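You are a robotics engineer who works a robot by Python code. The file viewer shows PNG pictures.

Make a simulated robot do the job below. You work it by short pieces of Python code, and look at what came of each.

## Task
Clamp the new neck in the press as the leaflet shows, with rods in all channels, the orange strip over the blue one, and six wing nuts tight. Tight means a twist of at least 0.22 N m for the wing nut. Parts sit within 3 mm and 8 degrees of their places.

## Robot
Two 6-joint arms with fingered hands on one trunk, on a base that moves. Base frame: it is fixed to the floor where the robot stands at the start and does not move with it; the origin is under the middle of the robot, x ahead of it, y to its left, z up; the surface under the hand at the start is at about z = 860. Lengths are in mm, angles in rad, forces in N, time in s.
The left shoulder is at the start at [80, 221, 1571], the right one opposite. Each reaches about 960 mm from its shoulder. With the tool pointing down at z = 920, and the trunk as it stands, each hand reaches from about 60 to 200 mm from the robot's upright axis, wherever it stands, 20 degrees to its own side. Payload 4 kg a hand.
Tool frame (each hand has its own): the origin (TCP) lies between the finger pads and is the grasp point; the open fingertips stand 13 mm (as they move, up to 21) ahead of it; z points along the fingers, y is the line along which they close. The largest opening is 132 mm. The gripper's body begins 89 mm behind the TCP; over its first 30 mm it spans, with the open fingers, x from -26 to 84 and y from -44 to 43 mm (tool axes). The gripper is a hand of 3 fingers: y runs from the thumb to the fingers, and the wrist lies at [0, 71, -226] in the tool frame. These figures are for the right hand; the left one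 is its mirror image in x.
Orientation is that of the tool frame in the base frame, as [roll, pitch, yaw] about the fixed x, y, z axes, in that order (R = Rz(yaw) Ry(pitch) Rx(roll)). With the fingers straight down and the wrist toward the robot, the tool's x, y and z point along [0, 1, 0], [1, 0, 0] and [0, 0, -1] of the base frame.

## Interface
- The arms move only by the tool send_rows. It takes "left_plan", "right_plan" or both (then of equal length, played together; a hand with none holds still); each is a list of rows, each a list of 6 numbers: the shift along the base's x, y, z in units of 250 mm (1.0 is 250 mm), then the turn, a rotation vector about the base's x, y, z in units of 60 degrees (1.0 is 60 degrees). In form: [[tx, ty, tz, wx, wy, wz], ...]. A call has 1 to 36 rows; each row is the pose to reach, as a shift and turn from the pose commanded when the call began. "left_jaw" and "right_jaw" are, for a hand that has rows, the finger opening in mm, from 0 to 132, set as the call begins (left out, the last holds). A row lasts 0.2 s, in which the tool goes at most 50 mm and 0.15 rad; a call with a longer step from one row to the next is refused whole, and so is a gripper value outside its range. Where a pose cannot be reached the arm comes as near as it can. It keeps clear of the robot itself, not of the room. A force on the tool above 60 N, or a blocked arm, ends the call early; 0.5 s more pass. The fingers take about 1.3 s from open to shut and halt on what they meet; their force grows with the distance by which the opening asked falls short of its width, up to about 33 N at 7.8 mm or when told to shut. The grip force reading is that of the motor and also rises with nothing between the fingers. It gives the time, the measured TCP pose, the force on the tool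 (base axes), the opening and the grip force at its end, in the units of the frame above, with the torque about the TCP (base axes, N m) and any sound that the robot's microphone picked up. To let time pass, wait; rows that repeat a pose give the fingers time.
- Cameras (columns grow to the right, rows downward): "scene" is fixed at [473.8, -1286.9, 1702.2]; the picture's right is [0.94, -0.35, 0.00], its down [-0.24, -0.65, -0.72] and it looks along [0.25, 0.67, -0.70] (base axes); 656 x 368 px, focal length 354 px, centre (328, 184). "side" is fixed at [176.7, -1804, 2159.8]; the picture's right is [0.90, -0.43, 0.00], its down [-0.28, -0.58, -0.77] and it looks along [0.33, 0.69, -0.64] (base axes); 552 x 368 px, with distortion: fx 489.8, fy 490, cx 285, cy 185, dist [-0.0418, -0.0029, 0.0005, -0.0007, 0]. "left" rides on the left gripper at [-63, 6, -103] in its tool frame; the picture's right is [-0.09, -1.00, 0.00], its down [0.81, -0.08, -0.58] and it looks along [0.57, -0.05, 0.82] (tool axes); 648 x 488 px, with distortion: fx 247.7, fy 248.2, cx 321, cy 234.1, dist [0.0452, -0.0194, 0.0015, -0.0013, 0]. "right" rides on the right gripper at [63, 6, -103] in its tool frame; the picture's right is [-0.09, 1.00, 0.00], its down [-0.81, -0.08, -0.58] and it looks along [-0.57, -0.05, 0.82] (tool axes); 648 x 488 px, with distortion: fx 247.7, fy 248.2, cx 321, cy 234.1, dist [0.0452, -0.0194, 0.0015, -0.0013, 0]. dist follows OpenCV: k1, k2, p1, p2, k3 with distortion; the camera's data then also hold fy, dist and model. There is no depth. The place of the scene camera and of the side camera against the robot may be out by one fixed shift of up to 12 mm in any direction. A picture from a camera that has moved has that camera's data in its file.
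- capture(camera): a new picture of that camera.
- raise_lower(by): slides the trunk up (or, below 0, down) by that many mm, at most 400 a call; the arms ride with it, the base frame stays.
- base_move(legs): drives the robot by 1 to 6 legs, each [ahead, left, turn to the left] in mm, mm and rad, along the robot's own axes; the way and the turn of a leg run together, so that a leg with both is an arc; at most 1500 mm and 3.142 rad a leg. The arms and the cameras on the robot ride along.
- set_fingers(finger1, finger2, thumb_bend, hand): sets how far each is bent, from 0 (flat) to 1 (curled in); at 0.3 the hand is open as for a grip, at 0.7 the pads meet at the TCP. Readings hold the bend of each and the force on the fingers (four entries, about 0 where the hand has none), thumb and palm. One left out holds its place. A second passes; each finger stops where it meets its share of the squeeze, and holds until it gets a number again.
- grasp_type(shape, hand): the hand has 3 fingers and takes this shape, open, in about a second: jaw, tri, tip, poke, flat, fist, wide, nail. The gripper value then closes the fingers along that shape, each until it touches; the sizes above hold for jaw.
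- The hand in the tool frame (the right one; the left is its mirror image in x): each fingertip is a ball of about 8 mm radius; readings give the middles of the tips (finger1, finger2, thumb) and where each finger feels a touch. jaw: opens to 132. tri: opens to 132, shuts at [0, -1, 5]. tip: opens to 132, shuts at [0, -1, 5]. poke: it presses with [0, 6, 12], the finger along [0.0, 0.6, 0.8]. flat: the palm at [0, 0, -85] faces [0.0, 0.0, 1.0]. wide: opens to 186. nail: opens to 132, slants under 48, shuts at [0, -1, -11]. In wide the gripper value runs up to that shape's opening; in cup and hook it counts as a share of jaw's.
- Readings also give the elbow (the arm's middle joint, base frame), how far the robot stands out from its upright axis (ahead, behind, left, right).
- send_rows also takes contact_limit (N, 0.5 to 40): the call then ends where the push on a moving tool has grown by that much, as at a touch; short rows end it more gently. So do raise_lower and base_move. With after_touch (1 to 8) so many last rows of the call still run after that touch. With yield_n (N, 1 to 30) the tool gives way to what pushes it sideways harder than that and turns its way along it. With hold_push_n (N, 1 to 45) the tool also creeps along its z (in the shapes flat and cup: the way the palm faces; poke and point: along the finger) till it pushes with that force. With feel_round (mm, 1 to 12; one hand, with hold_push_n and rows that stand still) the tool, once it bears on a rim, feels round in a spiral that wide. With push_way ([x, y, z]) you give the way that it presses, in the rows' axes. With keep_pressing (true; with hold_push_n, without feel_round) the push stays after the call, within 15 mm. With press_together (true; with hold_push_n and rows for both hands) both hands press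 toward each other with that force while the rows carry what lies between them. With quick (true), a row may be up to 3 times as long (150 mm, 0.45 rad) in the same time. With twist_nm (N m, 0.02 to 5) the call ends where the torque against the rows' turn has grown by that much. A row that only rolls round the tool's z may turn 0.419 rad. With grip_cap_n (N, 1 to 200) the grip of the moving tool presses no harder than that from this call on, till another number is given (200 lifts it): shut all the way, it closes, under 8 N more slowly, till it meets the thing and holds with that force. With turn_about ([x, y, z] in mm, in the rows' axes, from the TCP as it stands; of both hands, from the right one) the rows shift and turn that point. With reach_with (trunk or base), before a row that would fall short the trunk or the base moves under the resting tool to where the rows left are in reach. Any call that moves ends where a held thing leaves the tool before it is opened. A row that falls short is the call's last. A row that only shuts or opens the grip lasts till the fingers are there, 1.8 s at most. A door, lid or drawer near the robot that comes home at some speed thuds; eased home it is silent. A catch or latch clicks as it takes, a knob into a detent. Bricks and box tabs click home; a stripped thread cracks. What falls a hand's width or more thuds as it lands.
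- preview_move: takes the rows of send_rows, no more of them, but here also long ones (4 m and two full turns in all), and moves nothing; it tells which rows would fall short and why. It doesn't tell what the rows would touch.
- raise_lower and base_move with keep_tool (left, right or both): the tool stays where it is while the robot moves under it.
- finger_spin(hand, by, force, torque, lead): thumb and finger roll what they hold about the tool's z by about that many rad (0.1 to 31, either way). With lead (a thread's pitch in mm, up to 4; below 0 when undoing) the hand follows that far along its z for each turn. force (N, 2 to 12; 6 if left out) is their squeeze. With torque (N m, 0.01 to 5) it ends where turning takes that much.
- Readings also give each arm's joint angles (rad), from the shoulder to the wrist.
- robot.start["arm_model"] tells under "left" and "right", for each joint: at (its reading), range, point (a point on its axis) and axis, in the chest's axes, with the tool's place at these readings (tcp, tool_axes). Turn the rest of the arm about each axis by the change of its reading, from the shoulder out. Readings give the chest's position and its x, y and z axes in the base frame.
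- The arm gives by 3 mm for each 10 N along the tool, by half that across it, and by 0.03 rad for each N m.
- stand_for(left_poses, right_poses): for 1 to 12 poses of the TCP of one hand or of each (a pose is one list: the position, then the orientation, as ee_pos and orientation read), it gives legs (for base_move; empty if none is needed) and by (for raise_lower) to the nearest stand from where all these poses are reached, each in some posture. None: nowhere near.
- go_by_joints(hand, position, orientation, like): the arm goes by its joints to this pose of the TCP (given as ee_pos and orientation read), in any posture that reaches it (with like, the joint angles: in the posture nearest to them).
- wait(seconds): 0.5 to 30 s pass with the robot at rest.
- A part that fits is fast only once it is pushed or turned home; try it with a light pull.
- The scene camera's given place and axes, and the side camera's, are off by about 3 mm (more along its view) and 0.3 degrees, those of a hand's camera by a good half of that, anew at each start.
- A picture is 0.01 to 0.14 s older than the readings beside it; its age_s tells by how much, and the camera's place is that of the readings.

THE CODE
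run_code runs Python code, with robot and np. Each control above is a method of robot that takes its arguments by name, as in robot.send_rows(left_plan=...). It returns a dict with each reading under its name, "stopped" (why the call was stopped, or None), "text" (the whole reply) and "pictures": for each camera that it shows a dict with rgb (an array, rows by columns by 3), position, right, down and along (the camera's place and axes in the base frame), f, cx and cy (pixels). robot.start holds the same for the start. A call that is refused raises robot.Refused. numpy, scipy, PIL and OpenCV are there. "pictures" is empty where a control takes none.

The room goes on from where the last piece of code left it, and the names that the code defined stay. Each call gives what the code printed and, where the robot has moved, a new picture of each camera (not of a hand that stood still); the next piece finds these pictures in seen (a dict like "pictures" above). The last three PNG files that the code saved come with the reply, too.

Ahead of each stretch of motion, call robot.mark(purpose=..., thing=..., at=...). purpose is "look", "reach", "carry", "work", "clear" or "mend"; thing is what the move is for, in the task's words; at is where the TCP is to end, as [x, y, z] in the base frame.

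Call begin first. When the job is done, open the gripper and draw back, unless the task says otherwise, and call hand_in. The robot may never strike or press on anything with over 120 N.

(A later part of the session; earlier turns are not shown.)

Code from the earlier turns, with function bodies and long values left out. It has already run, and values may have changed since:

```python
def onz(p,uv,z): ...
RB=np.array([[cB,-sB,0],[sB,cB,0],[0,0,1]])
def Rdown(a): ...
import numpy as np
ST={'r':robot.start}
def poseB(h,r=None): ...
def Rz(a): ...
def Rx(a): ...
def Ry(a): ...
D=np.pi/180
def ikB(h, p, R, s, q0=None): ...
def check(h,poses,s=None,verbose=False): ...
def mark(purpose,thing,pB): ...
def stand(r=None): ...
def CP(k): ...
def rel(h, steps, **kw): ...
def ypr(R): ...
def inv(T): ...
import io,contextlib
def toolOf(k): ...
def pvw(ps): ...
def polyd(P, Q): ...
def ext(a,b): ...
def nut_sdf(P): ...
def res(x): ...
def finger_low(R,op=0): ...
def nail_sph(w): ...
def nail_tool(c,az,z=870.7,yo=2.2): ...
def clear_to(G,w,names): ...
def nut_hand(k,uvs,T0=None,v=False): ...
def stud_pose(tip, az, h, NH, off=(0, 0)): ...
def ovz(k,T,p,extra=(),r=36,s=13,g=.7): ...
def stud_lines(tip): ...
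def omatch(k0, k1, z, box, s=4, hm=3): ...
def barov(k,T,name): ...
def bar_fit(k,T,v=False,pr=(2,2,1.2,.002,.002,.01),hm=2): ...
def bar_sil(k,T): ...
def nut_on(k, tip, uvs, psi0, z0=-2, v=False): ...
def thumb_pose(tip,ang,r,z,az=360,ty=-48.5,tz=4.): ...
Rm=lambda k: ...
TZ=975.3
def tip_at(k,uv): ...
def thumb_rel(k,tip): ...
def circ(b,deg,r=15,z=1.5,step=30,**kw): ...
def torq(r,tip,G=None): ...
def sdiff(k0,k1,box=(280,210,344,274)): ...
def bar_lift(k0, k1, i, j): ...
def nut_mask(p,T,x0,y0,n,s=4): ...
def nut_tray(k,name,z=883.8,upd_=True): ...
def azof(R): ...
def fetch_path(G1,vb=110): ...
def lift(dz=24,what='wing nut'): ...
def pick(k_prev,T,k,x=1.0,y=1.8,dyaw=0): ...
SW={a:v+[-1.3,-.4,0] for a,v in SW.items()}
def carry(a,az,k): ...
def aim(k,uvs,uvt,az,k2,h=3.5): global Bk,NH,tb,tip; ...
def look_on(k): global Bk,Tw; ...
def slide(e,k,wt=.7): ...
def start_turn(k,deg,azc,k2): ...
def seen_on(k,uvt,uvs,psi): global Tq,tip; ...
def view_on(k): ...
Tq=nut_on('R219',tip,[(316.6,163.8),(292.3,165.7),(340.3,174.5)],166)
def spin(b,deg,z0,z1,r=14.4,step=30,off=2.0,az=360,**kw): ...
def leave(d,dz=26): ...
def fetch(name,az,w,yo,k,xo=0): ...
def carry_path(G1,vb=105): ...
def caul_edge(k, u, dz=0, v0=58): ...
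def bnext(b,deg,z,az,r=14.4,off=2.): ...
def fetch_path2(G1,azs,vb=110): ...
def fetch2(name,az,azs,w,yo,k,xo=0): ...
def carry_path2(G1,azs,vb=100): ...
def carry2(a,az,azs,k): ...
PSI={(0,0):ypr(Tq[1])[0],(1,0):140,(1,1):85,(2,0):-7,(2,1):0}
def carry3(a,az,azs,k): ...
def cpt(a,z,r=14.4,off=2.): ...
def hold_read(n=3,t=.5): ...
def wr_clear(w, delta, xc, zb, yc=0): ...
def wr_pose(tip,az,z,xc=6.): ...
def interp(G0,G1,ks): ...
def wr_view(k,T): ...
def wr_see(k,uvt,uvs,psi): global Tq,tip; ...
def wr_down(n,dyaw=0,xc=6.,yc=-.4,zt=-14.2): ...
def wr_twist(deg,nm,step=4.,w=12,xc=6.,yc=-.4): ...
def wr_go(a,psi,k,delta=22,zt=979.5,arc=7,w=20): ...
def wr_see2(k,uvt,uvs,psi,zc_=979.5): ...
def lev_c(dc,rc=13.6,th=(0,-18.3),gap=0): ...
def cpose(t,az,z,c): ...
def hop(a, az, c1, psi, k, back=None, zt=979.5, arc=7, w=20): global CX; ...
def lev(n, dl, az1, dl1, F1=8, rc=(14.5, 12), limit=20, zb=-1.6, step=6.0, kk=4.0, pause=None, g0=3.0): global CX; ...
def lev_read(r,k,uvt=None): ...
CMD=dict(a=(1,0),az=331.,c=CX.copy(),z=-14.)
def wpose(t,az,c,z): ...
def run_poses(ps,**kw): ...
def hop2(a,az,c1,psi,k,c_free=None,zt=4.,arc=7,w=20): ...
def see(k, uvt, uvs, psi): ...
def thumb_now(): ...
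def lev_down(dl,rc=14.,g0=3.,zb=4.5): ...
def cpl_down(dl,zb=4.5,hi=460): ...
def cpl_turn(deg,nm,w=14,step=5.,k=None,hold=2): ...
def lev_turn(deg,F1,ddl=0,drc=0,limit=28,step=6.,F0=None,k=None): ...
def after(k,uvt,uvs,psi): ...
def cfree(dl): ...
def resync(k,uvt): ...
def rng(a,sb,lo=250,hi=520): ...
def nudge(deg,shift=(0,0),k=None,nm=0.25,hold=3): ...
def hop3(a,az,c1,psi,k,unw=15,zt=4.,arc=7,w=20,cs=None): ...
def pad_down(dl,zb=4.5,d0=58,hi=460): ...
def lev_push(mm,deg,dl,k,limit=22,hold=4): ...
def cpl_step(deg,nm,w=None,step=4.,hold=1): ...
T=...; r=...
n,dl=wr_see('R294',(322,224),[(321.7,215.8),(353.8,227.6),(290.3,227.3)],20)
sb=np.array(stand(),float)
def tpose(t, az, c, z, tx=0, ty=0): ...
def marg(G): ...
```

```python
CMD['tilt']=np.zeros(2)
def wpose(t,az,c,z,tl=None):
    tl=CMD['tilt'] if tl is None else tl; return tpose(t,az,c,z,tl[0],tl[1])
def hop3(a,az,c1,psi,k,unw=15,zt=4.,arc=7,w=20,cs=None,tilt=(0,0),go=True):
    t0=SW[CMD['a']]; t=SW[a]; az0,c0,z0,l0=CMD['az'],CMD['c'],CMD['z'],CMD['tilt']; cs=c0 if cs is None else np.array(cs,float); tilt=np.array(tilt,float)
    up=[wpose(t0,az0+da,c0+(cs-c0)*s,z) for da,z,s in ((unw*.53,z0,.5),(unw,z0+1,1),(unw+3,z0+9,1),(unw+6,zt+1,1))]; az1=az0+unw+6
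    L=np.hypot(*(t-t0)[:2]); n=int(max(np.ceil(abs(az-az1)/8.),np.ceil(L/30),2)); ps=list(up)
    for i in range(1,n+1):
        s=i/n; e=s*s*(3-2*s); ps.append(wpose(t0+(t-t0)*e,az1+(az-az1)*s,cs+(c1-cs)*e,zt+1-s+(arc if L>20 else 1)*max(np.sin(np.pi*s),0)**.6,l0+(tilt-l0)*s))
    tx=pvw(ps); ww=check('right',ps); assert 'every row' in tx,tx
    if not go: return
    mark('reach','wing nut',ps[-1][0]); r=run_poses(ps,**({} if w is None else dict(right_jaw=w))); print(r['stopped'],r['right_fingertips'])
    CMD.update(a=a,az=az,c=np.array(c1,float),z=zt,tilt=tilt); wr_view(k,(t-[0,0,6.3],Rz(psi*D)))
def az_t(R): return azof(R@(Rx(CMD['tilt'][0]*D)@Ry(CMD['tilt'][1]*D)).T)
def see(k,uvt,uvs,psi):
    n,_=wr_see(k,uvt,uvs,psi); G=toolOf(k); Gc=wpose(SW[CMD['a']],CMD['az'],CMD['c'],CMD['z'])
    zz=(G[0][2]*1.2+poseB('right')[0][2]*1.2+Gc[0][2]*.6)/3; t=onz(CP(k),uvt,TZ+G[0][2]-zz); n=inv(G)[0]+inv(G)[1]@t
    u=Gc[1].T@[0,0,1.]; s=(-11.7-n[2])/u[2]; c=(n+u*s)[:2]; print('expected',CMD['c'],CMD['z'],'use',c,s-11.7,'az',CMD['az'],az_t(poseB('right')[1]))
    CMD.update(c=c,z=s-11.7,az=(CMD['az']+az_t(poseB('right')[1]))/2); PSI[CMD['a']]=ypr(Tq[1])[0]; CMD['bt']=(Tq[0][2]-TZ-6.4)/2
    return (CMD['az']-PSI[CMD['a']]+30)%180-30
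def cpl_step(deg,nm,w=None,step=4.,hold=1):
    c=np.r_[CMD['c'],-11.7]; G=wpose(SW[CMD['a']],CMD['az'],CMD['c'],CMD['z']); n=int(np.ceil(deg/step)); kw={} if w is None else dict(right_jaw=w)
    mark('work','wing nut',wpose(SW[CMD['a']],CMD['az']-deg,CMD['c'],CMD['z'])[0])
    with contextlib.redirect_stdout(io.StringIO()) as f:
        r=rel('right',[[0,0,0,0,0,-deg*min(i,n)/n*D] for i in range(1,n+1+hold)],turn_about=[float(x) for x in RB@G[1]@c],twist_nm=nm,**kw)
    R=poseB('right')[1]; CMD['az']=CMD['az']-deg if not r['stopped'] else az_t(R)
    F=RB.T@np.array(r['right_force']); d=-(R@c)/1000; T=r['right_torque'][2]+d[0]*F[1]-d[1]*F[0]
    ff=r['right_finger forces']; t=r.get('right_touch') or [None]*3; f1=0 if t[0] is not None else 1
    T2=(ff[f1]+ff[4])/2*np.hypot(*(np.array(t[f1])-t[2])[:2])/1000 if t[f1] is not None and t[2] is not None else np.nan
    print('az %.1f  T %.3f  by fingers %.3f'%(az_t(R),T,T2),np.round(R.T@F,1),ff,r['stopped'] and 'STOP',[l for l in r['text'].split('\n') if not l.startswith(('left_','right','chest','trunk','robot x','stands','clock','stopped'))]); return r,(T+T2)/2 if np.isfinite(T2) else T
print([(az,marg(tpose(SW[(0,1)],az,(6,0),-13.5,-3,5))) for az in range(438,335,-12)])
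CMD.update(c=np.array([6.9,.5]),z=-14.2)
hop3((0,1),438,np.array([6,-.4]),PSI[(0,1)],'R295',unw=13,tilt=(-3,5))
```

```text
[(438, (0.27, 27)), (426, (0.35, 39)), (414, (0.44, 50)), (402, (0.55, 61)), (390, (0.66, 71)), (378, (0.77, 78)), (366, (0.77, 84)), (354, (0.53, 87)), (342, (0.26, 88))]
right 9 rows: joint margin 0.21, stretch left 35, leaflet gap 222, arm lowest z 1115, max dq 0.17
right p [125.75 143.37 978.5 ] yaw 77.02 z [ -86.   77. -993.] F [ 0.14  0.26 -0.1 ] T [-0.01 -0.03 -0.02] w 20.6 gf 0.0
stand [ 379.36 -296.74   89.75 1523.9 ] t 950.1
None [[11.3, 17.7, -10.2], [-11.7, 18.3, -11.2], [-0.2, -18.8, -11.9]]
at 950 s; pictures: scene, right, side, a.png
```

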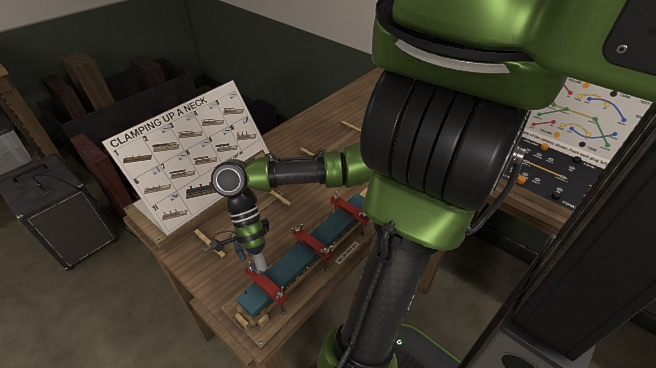

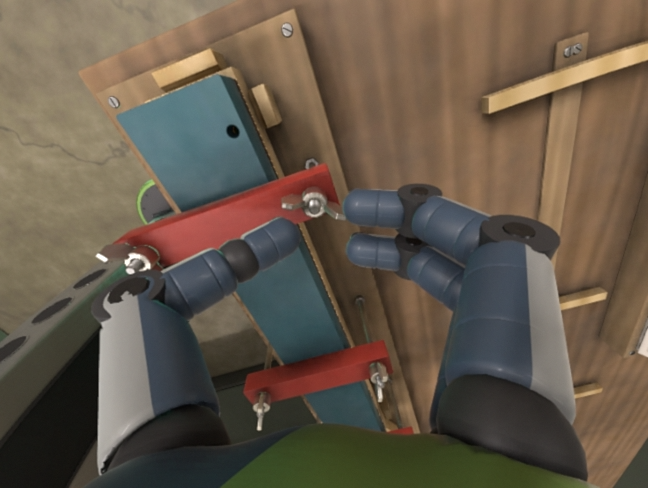

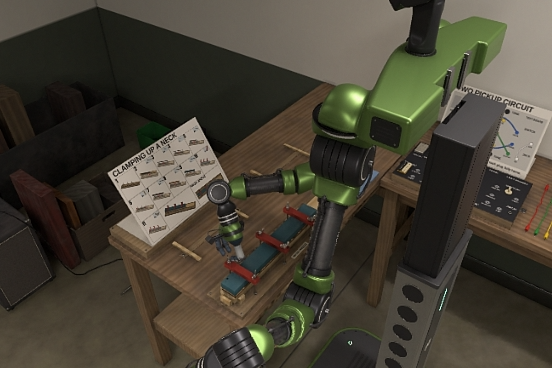

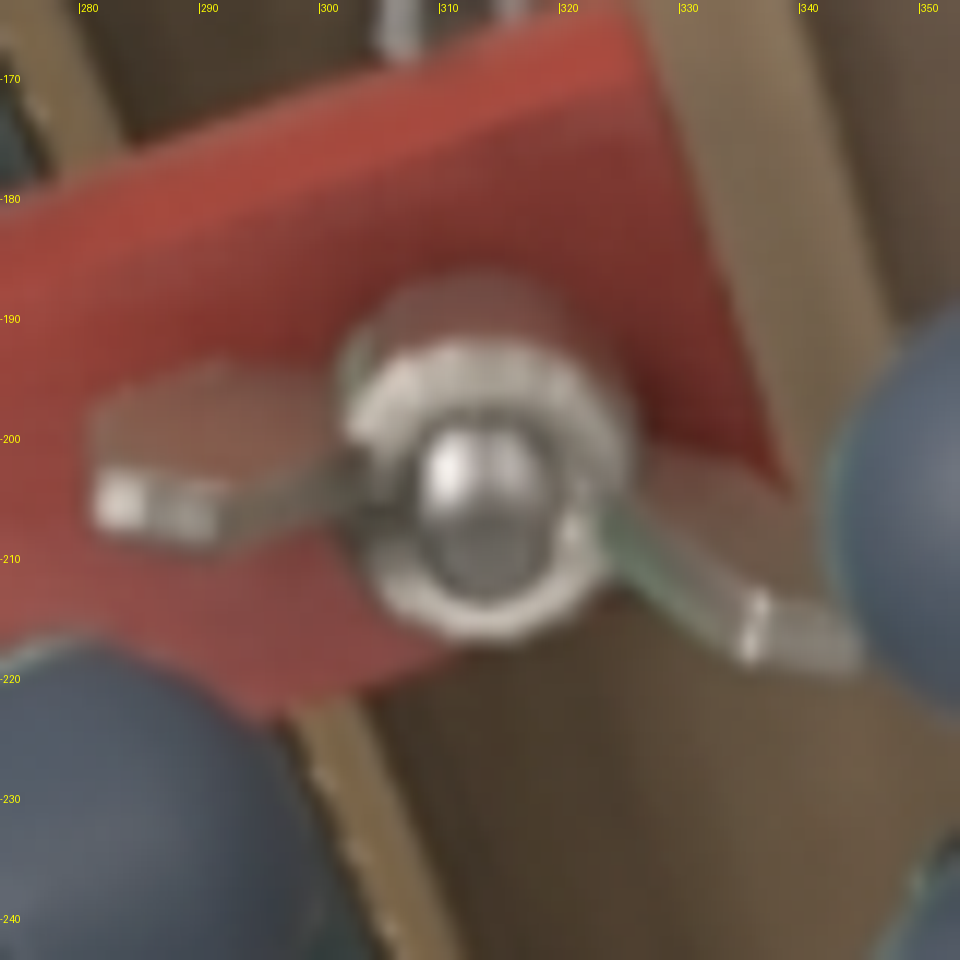

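```python
dl=see('R295',(313.7,209.6),[(313.8,204.2),(340.4,216.3),(286.4,205.7)],58); print(dl)
cpl_down(dl,hi=439)
r,T=cpl_step(20,.33,w=14)
while T<.3 and not r['stopped'] and CMD['az']>352:
    r,T=cpl_step(14,.36-T)
wr_view('R296',Tq)
```

```text
R295 boss top - tip -6.31  gap over bar -0.31  psi 58.4  off [-0.25  0.16] res [-0.8  0.1 -0.9 -0.   1.5  0.5 -1.   0.6]
tip [122.62 140.41 975.3 ] in tool [ 4.58 -3.48  3.25] delta 18.6 tool [128.14 142.54 978.26] [125.75 143.37 978.5 ]
expected [ 6.  -0.4] 4.0 use [ 5.79 -2.7 ] 3.5357737634512656 az 438 437.0609004031836
19.17202256977953
right p [126.12 142.15 960.9 ] yaw 78.57 z [ -88.   74. -993.] F [ 0.16 -0.54 -0.4 ] T [ 0.02 -0.03  0.  ] w 20.6 gf 0.0
stand [ 379.44 -296.79   89.75 1523.9 ] t 951.5
az 425.1  T 0.342  by fingers 0.341 [-3.3  1.1 -2.5] [14.7, 0.0, 0.0, 0.0, 17.2, 0.1] STOP []
at 953 s; pictures: scene, right, side, a.png
```

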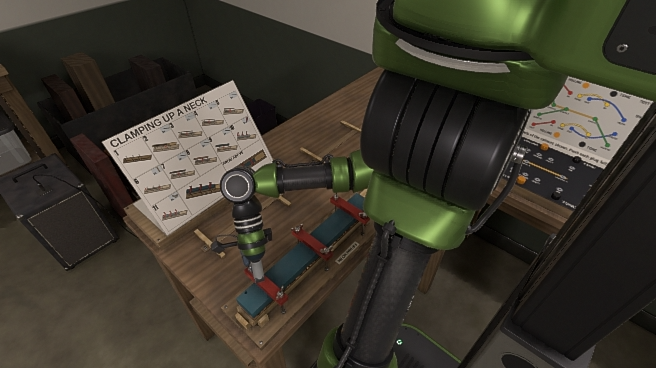

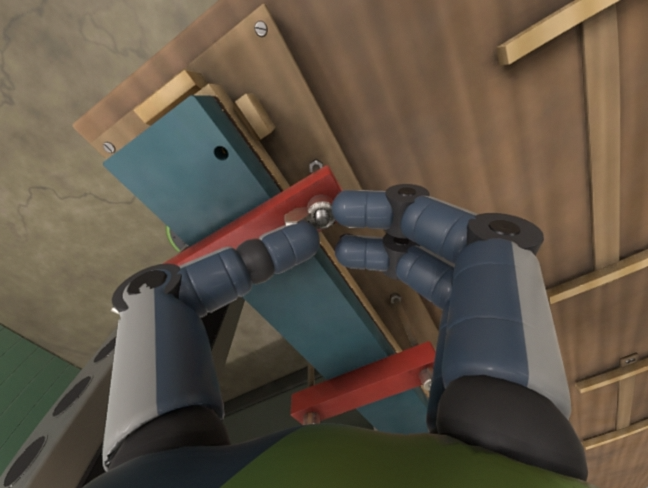

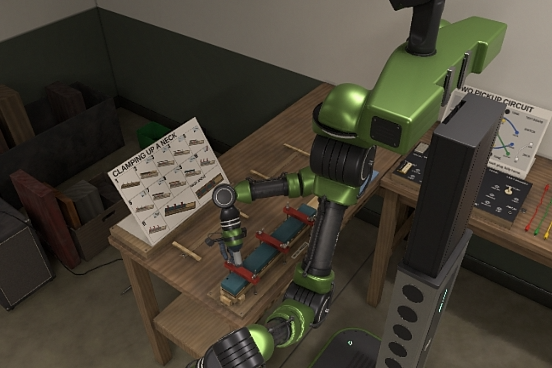

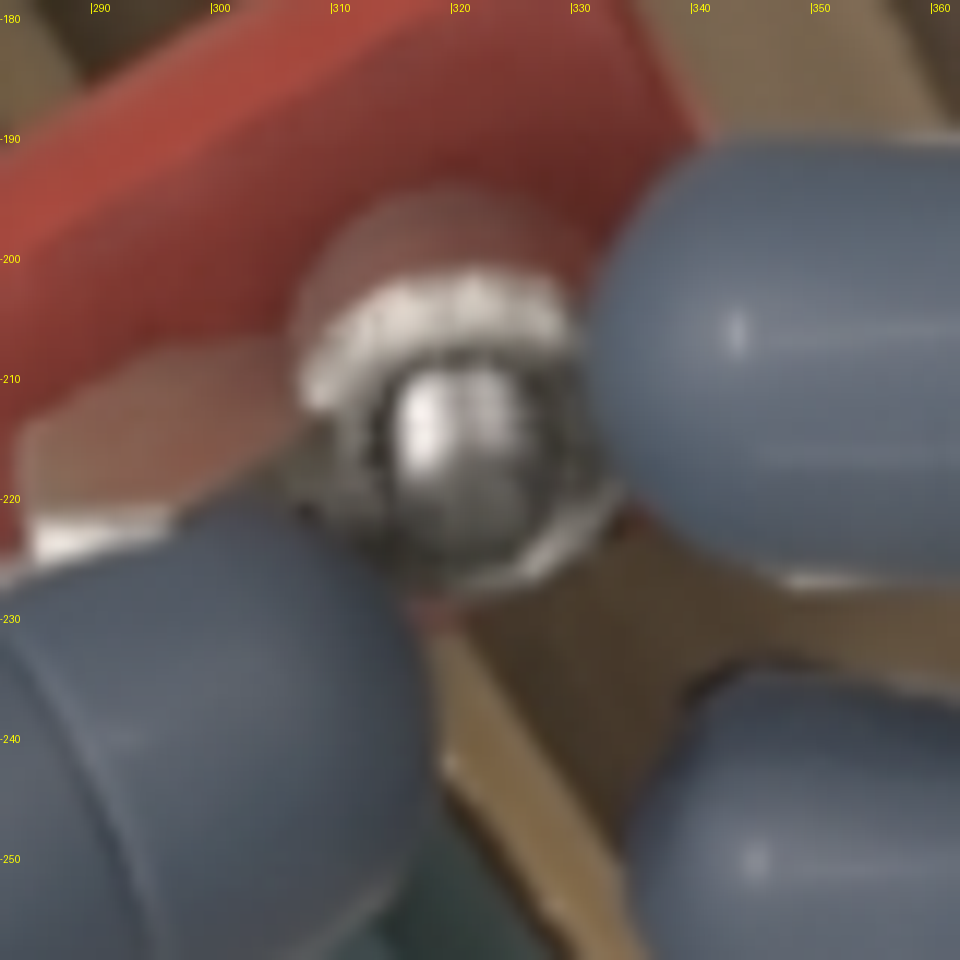

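```python
print(ST['r']['right_fingertips'],ST['r'].get('right_touch'))
CMD.update(c=np.array([7.,.2]))
hop3((2,0),356,np.array([6,-.4]),PSI[(2,0)],'R297',unw=9,tilt=(0,0),arc=10)
```

```text
[[12.3, 13.3, -10.5], [-12.4, 13.4, -11.3], [0.5, -9.5, -16.2]] [[7.0, 13.6, -11.8], None, [5.5, -7.7, -10.2]]
right 16 rows: joint margin 0.19, stretch left 34, leaflet gap 218, arm lowest z 1078, max dq 0.17
right p [439.56  32.38 979.3 ] yaw -4.78 z [   15.    10. -1000.] F [-0.06  0.94 -0.1 ] T [0.03 0.01 0.01] w 20.7 gf 0.0
stand [ 381.34 -299.39   89.75 1525.2 ] t 956.8
None [[11.6, 18.4, -11.3], [-12.1, 18.2, -10.6], [0.1, -18.4, -12.4]]
at 957 s; pictures: scene, right, side, a.png
```

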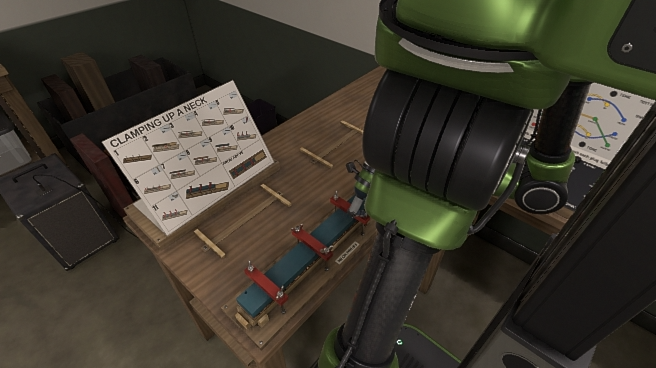

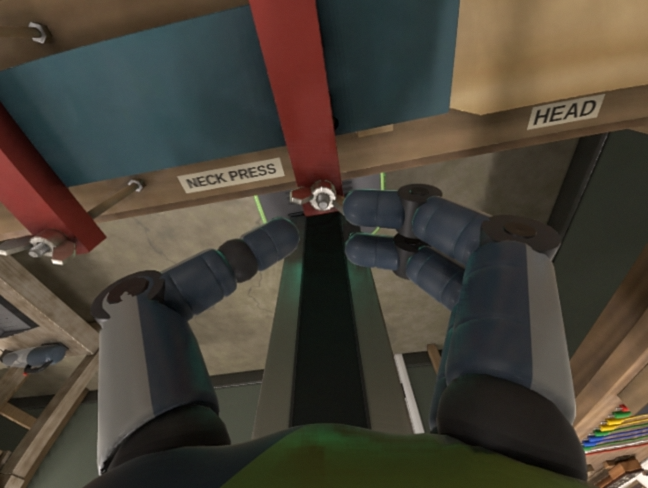

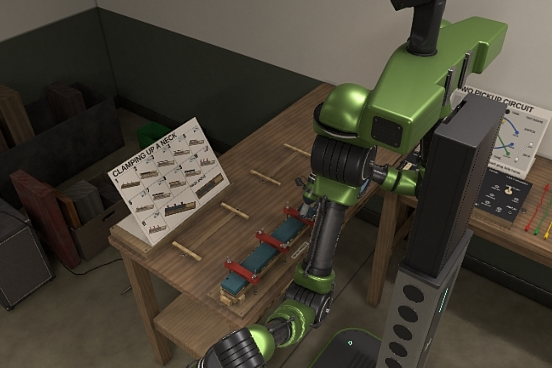

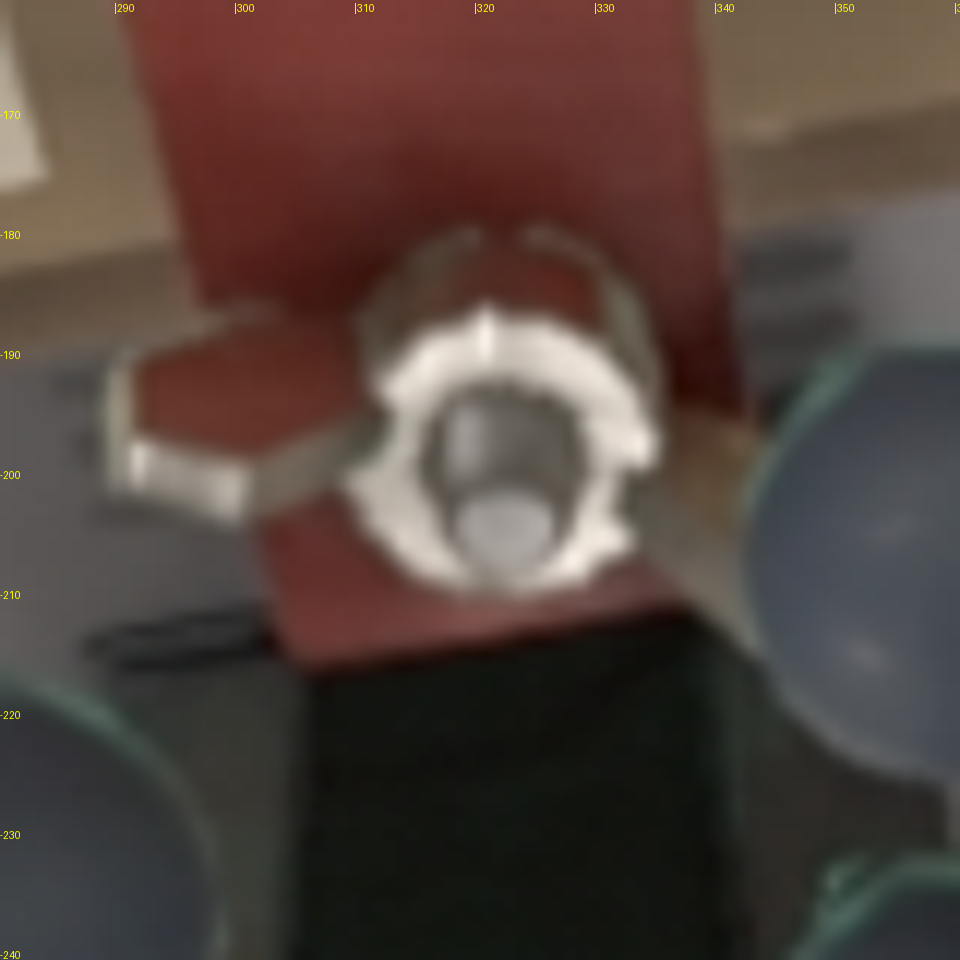

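```python
dl=see('R297',(322.25,204.7),[(322.25,198.8),None,(295.8,200.3)],-26); print(dl)
cpl_down(dl)
t=SW[CMD['a']]; az0,c0=CMD['az'],CMD['c'].copy(); c1=np.array([4.6,-.3])
seq=[(3,.3),(6,.7),(8,1),(10,1),(12,1),(14,1),(16,1),(18,1),(20,1),(22,1),(22,1),(22,1)]
ps=[wpose(t,az0+a,c0+(c1-c0)*s,CMD['z']) for a,s in seq]
mark('work','wing nut',ps[-1][0]); r=run_poses(ps,right_jaw=14,contact_limit=12)
CMD.update(az=az0+22 if not r['stopped'] else azof(poseB('right')[1]),c=c1); R=poseB('right')[1]; F=RB.T@np.array(r.get('right_mean force',r['right_force'])); CMD['last']=(r,R,F)
print(R.T@F,r['right_torque'],r['right_finger forces'],r['right_fingertips'],r.get('right_touch')); wr_view('R298',Tq)
```

```text
R297 boss top - tip -6.47  gap over bar -0.47  psi -26.7  off [ 0.08 -0.03] res [-0.1  0.  -0.1 -0.   0.3 -0.1]
tip [442.    38.65 975.3 ] in tool [6.57 0.98 3.89] delta 21.7 tool [440.41  32.16 979.13] [439.56  32.38 979.3 ]
expected [ 6.  -0.4] 4.0 use [6.51 0.98] 3.997671327345188 az 356 355.2218543374729
22.280810905499266
right p [441.48  33.62 962.1 ] yaw -6.38 z [   11.    13. -1000.] F [-0.04  0.36 -1.1 ] T [-0.    0.04 -0.02] w 20.7 gf 0.1
stand [ 381.48 -299.35   89.75 1525.2 ] t 958.1
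right p [443.11  34.56 961.8 ] yaw 15.68 z [    1.    12. -1000.] F [ 1.12 -1.51  0.4 ] T [ 0.03  0.01 -0.03] w 13.9 gf 0.1
stand [ 381.57 -299.39   89.75 1525.2 ] t 960.6
  meanF [ 0.67 -1.27 -0.09]
[-1.4   0.31  0.08] [0.02, 0.02, -0.03] [0.0, 1.3, 0.0, 0.1, 0.1, 0.0] [[12.1, 15.0, -11.2], [-12.5, 14.3, -11.2], [0.8, -15.7, -12.3]] [None, [-7.0, 9.8, -10.9], None]
at 961 s; pictures: scene, right, side, a.png
```

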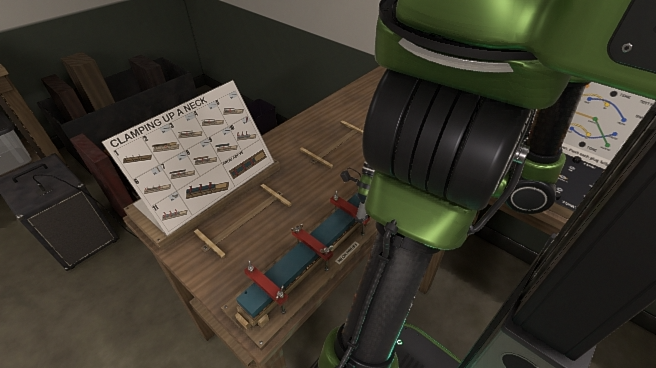

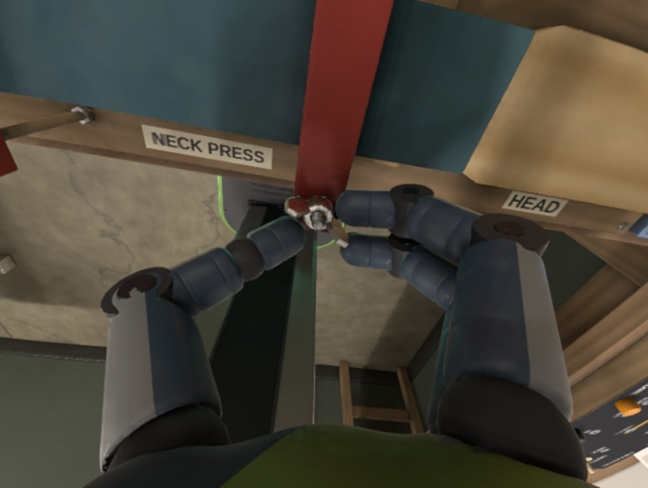

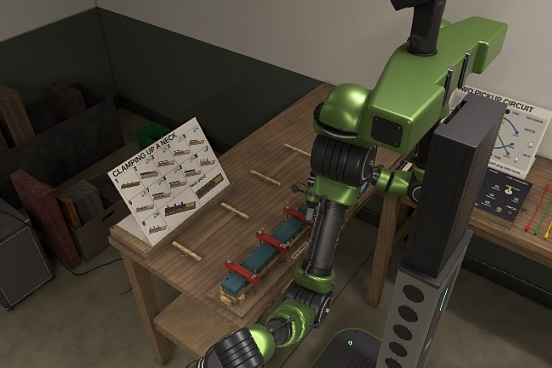

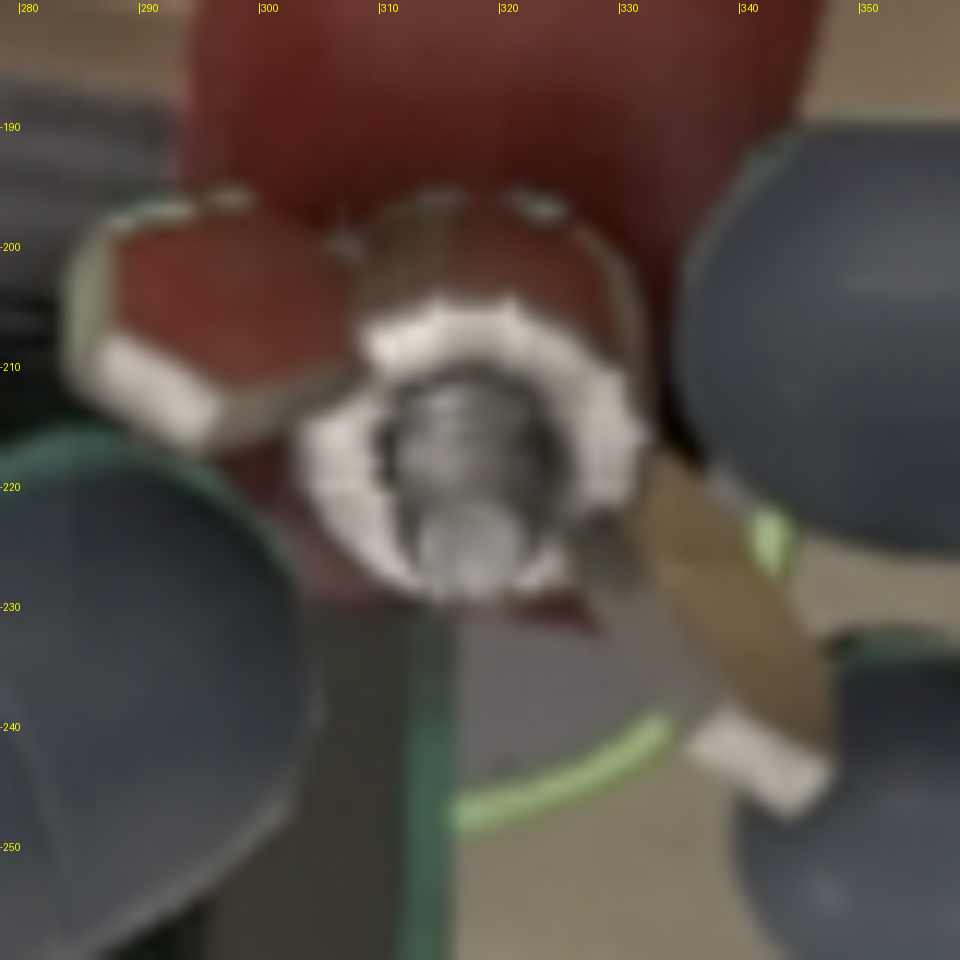

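```python
n,dl=wr_see('R298',(317.3,225),[(317.7,217.25),(341.7,242.8),(291.4,212)],-27); print(CMD['az'],CMD['c'],CMD['z'])
```

```text
R298 boss top - tip -6.51  gap over bar -0.51  psi -26.1  off [0.14 0.02] res [ 0.1  0.4 -0.1 -0.2 -0.2 -0.2  0.6  0.1]
tip [441.2   38.28 975.3 ] in tool [  6.35  -1.29 -13.79] delta 41.8 tool [444.18  32.67 961.45] [443.11  34.56 961.8 ]
376.3301162632372 [ 4.6 -0.3] -13.832770211554397
at 961 s; pictures: none, as the robot has not moved
```

```python
CMD.update(c=np.array([6.2,-1.2]),az=376.); th=np.array([0.3,-15.6]); t=SW[CMD['a']]; dl=41.8
wv=np.array([-np.sin(dl*D),np.cos(dl*D)]); nv=np.array([np.cos(dl*D),np.sin(dl*D)])
P=[np.array([-12.5,-10.5]),np.array([-17.2,-3.5])]+[13.5*wv-(9.4+g)*nv for g in (1,-1.5,-3.5,-5,-6.3,-6.3,-6.3,-6.3)]
ps=[wpose(t,CMD['az'],th-p,CMD['z']) for p in P]
mark('work','wing nut',ps[-1][0]); r=run_poses(ps,contact_limit=15)
CMD.update(c=th-P[-1]); R=poseB('right')[1]; F=RB.T@np.array(r.get('right_mean force',r['right_force'])); CMD['last']=(r,R,F)
print(R.T@F,r['right_torque'],r['right_finger forces'],r['right_fingertips'],r.get('right_touch')); wr_view('R299',Tq)
```

```text
right p [464.7   32.11 963.5 ] yaw 16.03 z [   -1.    11. -1000.] F [-4.97 -8.68  0.1 ] T [ 0.1  -0.02  0.12] w 14.7 gf 0.1
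stand [ 379.89 -301.9    89.76 1523.6 ] t 963.2
  meanF [-3.17 -7.89  0.79]
[-6.7  -5.22 -0.88] [0.1, 0.03, 0.12] [0.1, 0.0, 0.0, 0.0, 9.6, 0.0] [[12.1, 15.0, -11.2], [-12.5, 14.3, -11.2], [-0.6, -17.6, -11.4]] [None, None, [4.5, -14.0, -10.7]]
at 963 s; pictures: scene, right, side, a.png
```

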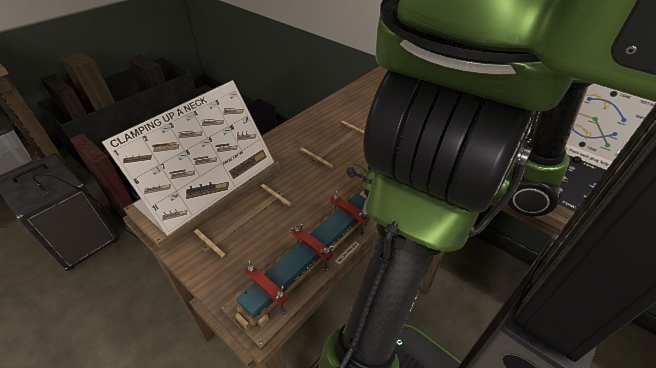

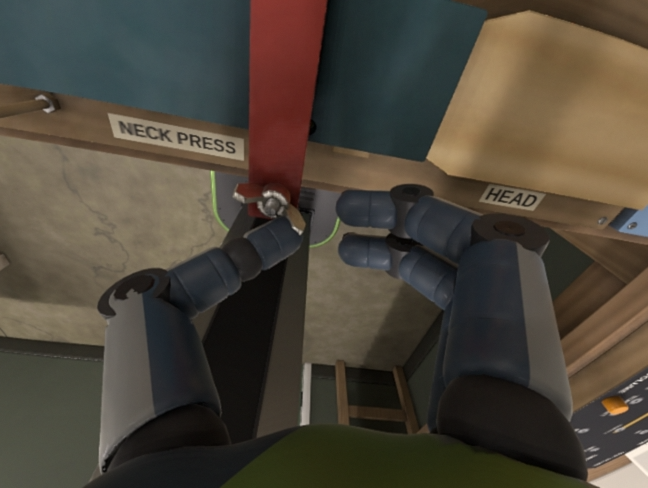

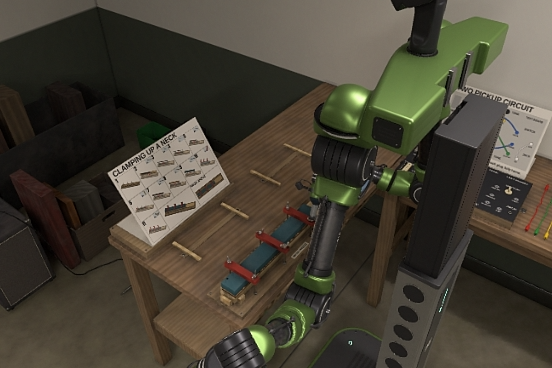

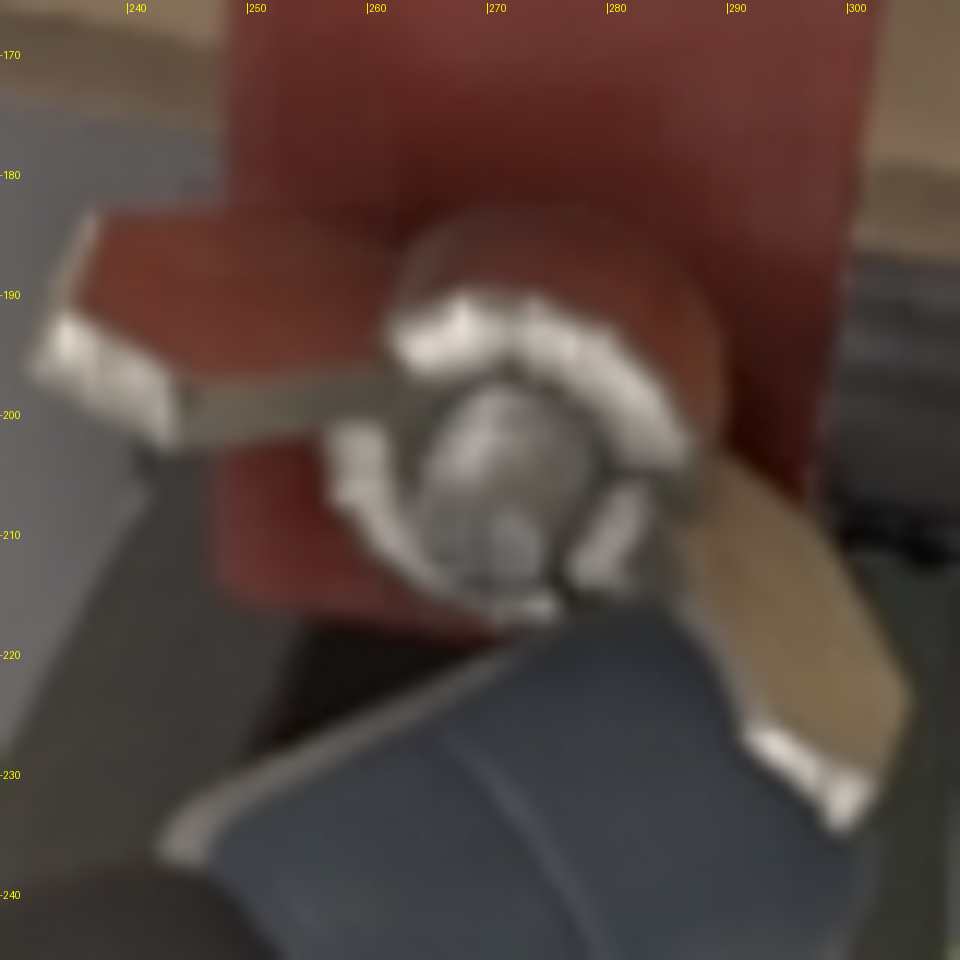

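```python
psi_old=PSI[(2,0)]
dl=after('R299',(269.75,211.2),[(271.7,204.1),(296.8,229.3),(238.3,197)],-26); print(dl,CMD['c'])
```

```text
R299 boss top - tip -5.79  gap over bar 0.21  psi -24.1  off [0.03 0.43] res [ 1.2 -0.4 -2.3 -0.5  0.9  1.5  0.1  1.7]
tip [441.72  38.04 975.3 ] in tool [ 14.3  -20.88 -12.3 ] delta 40.0 tool [465.72  30.16 962.92] [464.7   32.11 963.5 ]
axis [ 14.8 -20.6 -13.3]  torque F/T -0.096  touch -0.098 r 12.2
40.00745098177043 [ 11.61 -23.6 ]
at 963 s; pictures: none, as the robot has not moved
```

```python
P2=[13.8*wv-(9.4+g)*nv for g in (-7.5,-8.7,-9.8,-9.8,-9.8,-9.8)]
ps=[wpose(t,CMD['az'],th-p,CMD['z']) for p in P2]
mark('work','wing nut',ps[-1][0]); r=run_poses(ps,contact_limit=12)
CMD.update(c=th-P2[-1]); R=poseB('right')[1]; F=RB.T@np.array(r.get('right_mean force',r['right_force'])); CMD['last']=(r,R,F)
print(R.T@F,r['right_torque'],r['right_finger forces'],r['right_fingertips'],r.get('right_touch')); wr_view('R300',Tq)
```

```text
right p [465.06  32.36 963.  ] yaw 16.20 z [   -2.    11. -1000.] F [ -9.7  -14.77   1.1 ] T [ 0.14 -0.11  0.23] w 14.7 gf 0.1
stand [ 377.94 -303.01   89.76 1524.3 ] t 964.9
  meanF [ -9.67 -14.1    2.32]
[-10.81 -13.22  -2.46] [0.18, -0.03, 0.23] [0.0, 0.0, 0.0, 0.0, 17.2, 0.0] [[12.1, 15.0, -11.2], [-12.5, 14.3, -11.2], [-0.7, -16.9, -11.7]] [None, None, [4.8, -14.3, -11.2]]
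at 965 s; pictures: scene, side, a.png
```

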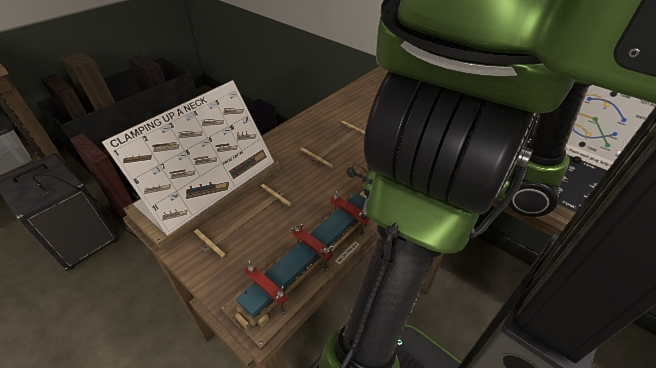

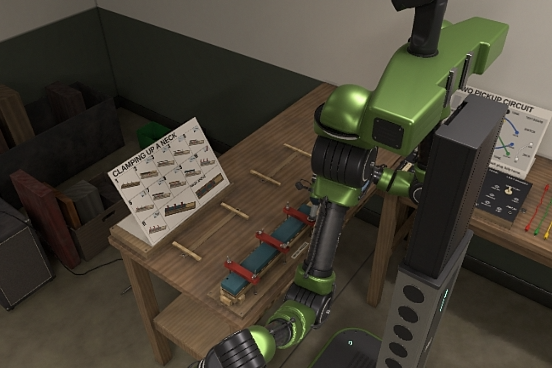

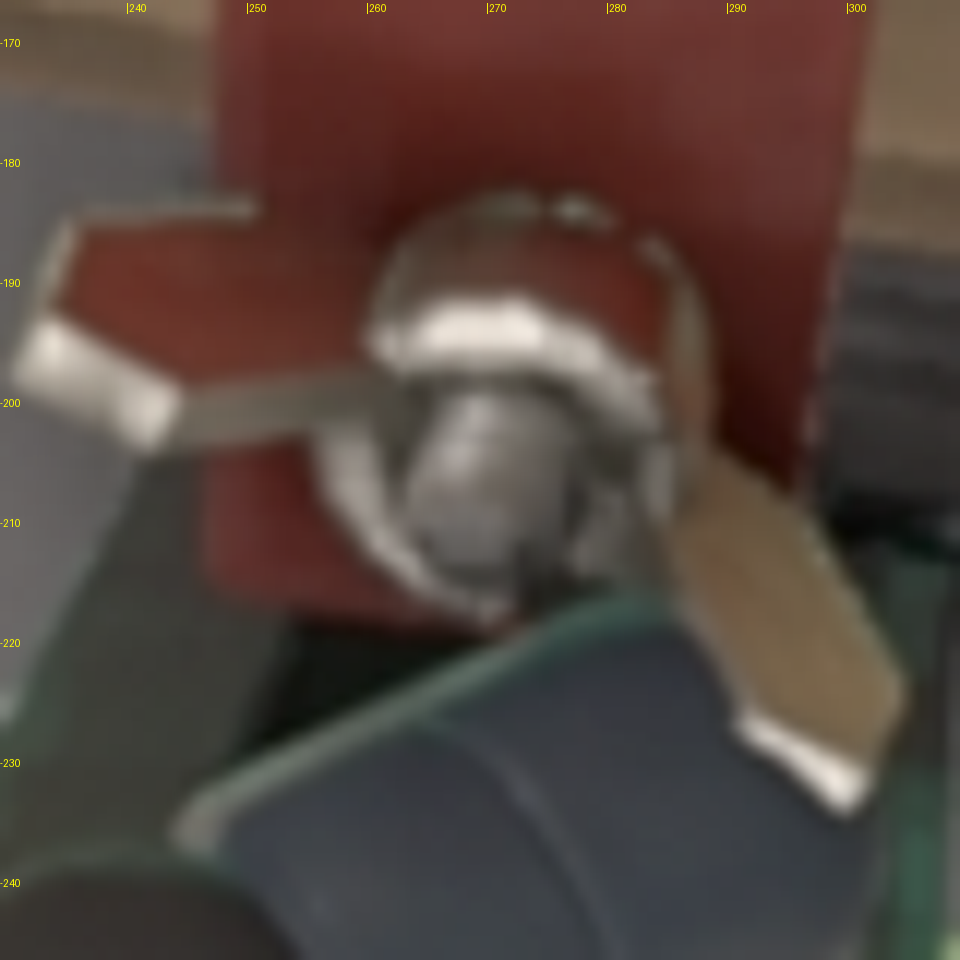

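```python
dl=after('R300',(268.9,211.6),[None,(296.25,229.4),(237.4,198.4)],-24)
psi=PSI[(2,0)]+360
way=[(376,th-(13.8*wv-(9.4-4)*nv)),(375,th-(13.5*wv-(9.4+1.5)*nv)),(369,np.array([17.5,-13.])),(362,np.array([13.5,-6.5])),(358,np.array([9.,-2.])),(356,np.array([6.4,-.5]))]
for (a0_,c0_),(a1_,c1_) in zip(way[1:],way[2:]):
    print([[float(x) for x in wr_clear(14,a0_+(a1_-a0_)*s-psi,(c0_+(c1_-c0_)*s)[0],4.5,(c0_+(c1_-c0_)*s)[1])] for s in (0,.5,1)])
```

```text
R300 boss top - tip -5.90  gap over bar 0.10  psi -22.5  off [0.13 0.29] res [-1.3 -0.5  0.8  0.8  0.5  1.1]
tip [441.58  37.73 975.3 ] in tool [ 14.25 -21.22 -12.49] delta 38.7 tool [465.94  30.14 962.71] [465.06  32.36 963.  ]
axis [ 14.7 -21.  -13.4]  torque F/T -0.192  touch -0.203 r 11.9
[[11.5, 19.8, 2.5], [8.3, 17.9, 4.1], [5.1, 16.4, 4.3]]
[[5.1, 16.4, 4.3], [1.8, 13.4, 3.2], [-1.0, 10.7, 2.9]]
[[-1.0, 10.7, 2.9], [-1.4, 8.3, 2.6], [-0.7, 6.1, 2.9]]
[[-0.7, 6.1, 2.9], [-0.0, 5.0, 2.5], [0.7, 3.9, 1.4]]
at 965 s; pictures: none, as the robot has not moved
```

```python
way=[(376,th-(13.8*wv-(9.4-4)*nv)),(376,th-(13.5*wv-(9.4+1.5)*nv)),(374,np.array([17.,-13.])),(371,np.array([12.5,-6.])),(366,np.array([8.3,-1.8])),(361,np.array([6.4,-.5]))]
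cl=[]
for (a0_,c0_),(a1_,c1_) in zip(way[1:],way[2:]):
    cl+=[[float(x) for x in wr_clear(14,a0_+(a1_-a0_)*s-psi,(c0_+(c1_-c0_)*s)[0],4.5,(c0_+(c1_-c0_)*s)[1])] for s in (0,.5,1)]
print(cl); assert np.min(cl)>.8
ps=[wpose(t,a,c,CMD['z']) for a,c in way]
mark('reach','wing nut',ps[-1][0]); r=run_poses(ps); CMD.update(az=way[-1][0],c=way[-1][1]); print(r['right_finger forces'])
r,T=cpl_step(20,.34,step=3.)
while T<.3 and not r['stopped'] and CMD['az']>320:
    r,T=cpl_step(8,.38-T,step=3.)
wr_view('R301',Tq)
```

```text
[[11.7, 19.8, 2.3], [8.9, 17.7, 3.9], [6.2, 15.7, 3.9], [6.2, 15.7, 3.9], [3.4, 11.9, 2.7], [1.7, 8.3, 2.5], [1.7, 8.3, 2.5], [1.5, 5.8, 2.4], [1.7, 3.6, 2.7], [1.7, 3.6, 2.7], [1.7, 3.1, 2.8], [1.8, 2.6, 2.4]]
right p [441.44  33.98 962.2 ] yaw 0.78 z [    8.    11. -1000.] F [-0.33  0.86  0.1 ] T [-0.01 -0.02  0.02] w 14.1 gf 0.1
stand [ 381.38 -299.52   89.76 1525.4 ] t 966.7
[0.0, 0.1, 0.0, 0.1, 0.1, 0.0]
az 341.4  T 0.255  by fingers 0.209 [-3.3 -0.6  1.3] [5.9, 0.0, 0.0, 0.0, 8.9, 0.0] None []
az 339.6  T 0.376  by fingers 0.403 [-2.   1.3 -0.5] [12.0, 0.0, 0.1, 0.0, 13.6, 0.0] STOP []
at 970 s; pictures: scene, right, side, a.png
```

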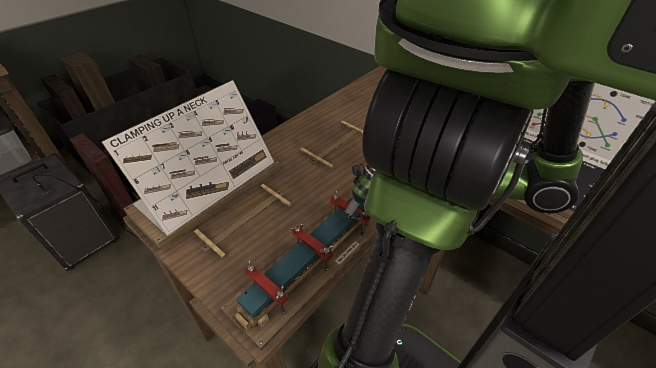

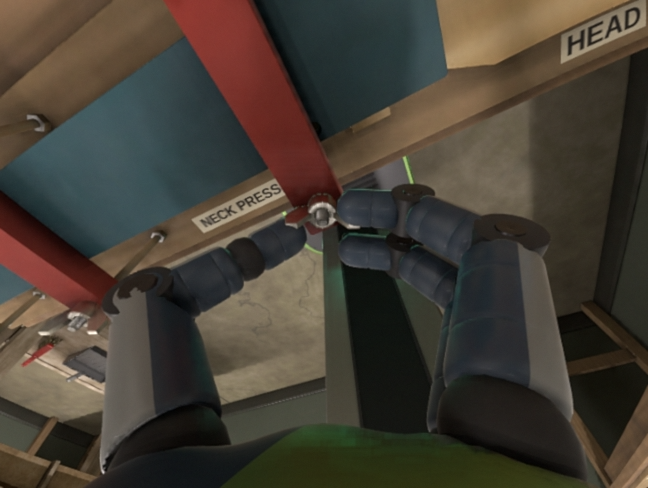

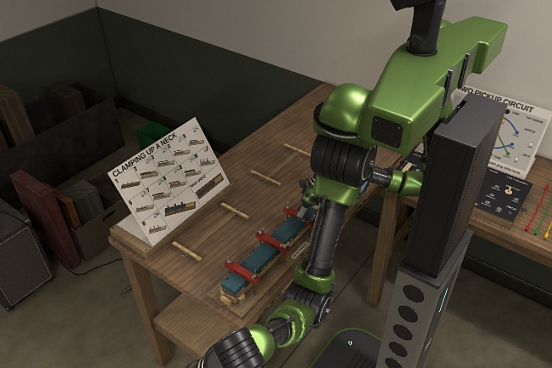

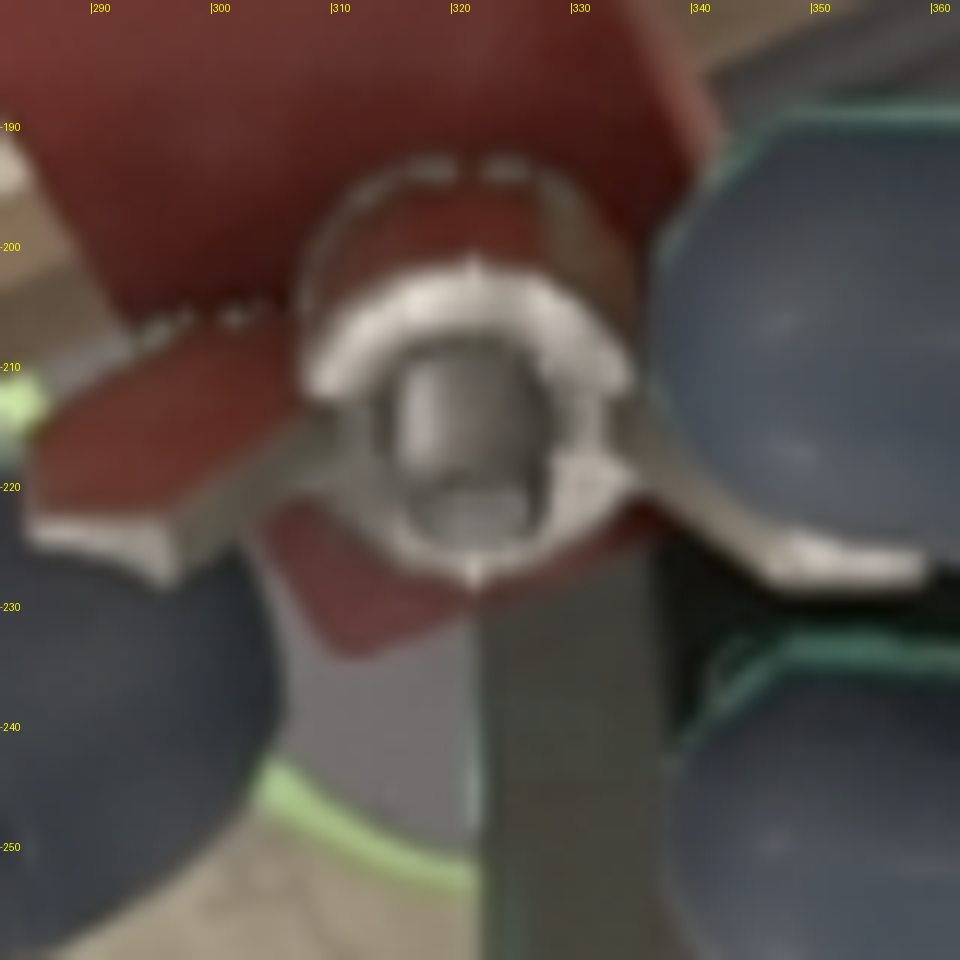

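```python
n,dl=wr_see('R301',(321.6,222.3),[(321.3,214.6),(352.7,225.7),(290.6,225.2)],-26); PSI[(2,0)]=ypr(Tq[1])[0]
CMD.update(c=np.array([7.,.3]))
hop3((2,1),349,lev_c(132.7,14.3,gap=9)[0],PSI[(2,1)],'R302',unw=14)
```

```text
R301 boss top - tip -6.37  gap over bar -0.37  psi -26.9  off [0.02 0.04] res [ 0.3  1.1 -0.2 -0.5 -0.1 -0.5  0.1  0.1]
tip [441.13  39.14 975.3 ] in tool [  7.14   0.67 -13.13] delta 6.5 tool [438.24  32.8  962.06] [437.83  32.96 962.5 ]
right 8 rows: joint margin 0.42, stretch left 225, leaflet gap 252, arm lowest z 1077, max dq 0.11
right p [458.66 164.11 980.4 ] yaw -11.83 z [   14.    12. -1000.] F [-0.33 -0.62 -0.5 ] T [-0.01 -0.   -0.02] w 19.7 gf 0.1
stand [ 380.82 -300.58   89.75 1523.3 ] t 971.9
None [[11.7, 18.8, -10.6], [-12.4, 17.7, -10.9], [-0.2, -18.7, -11.7]]
at 972 s; pictures: scene, right, side, a.png
```

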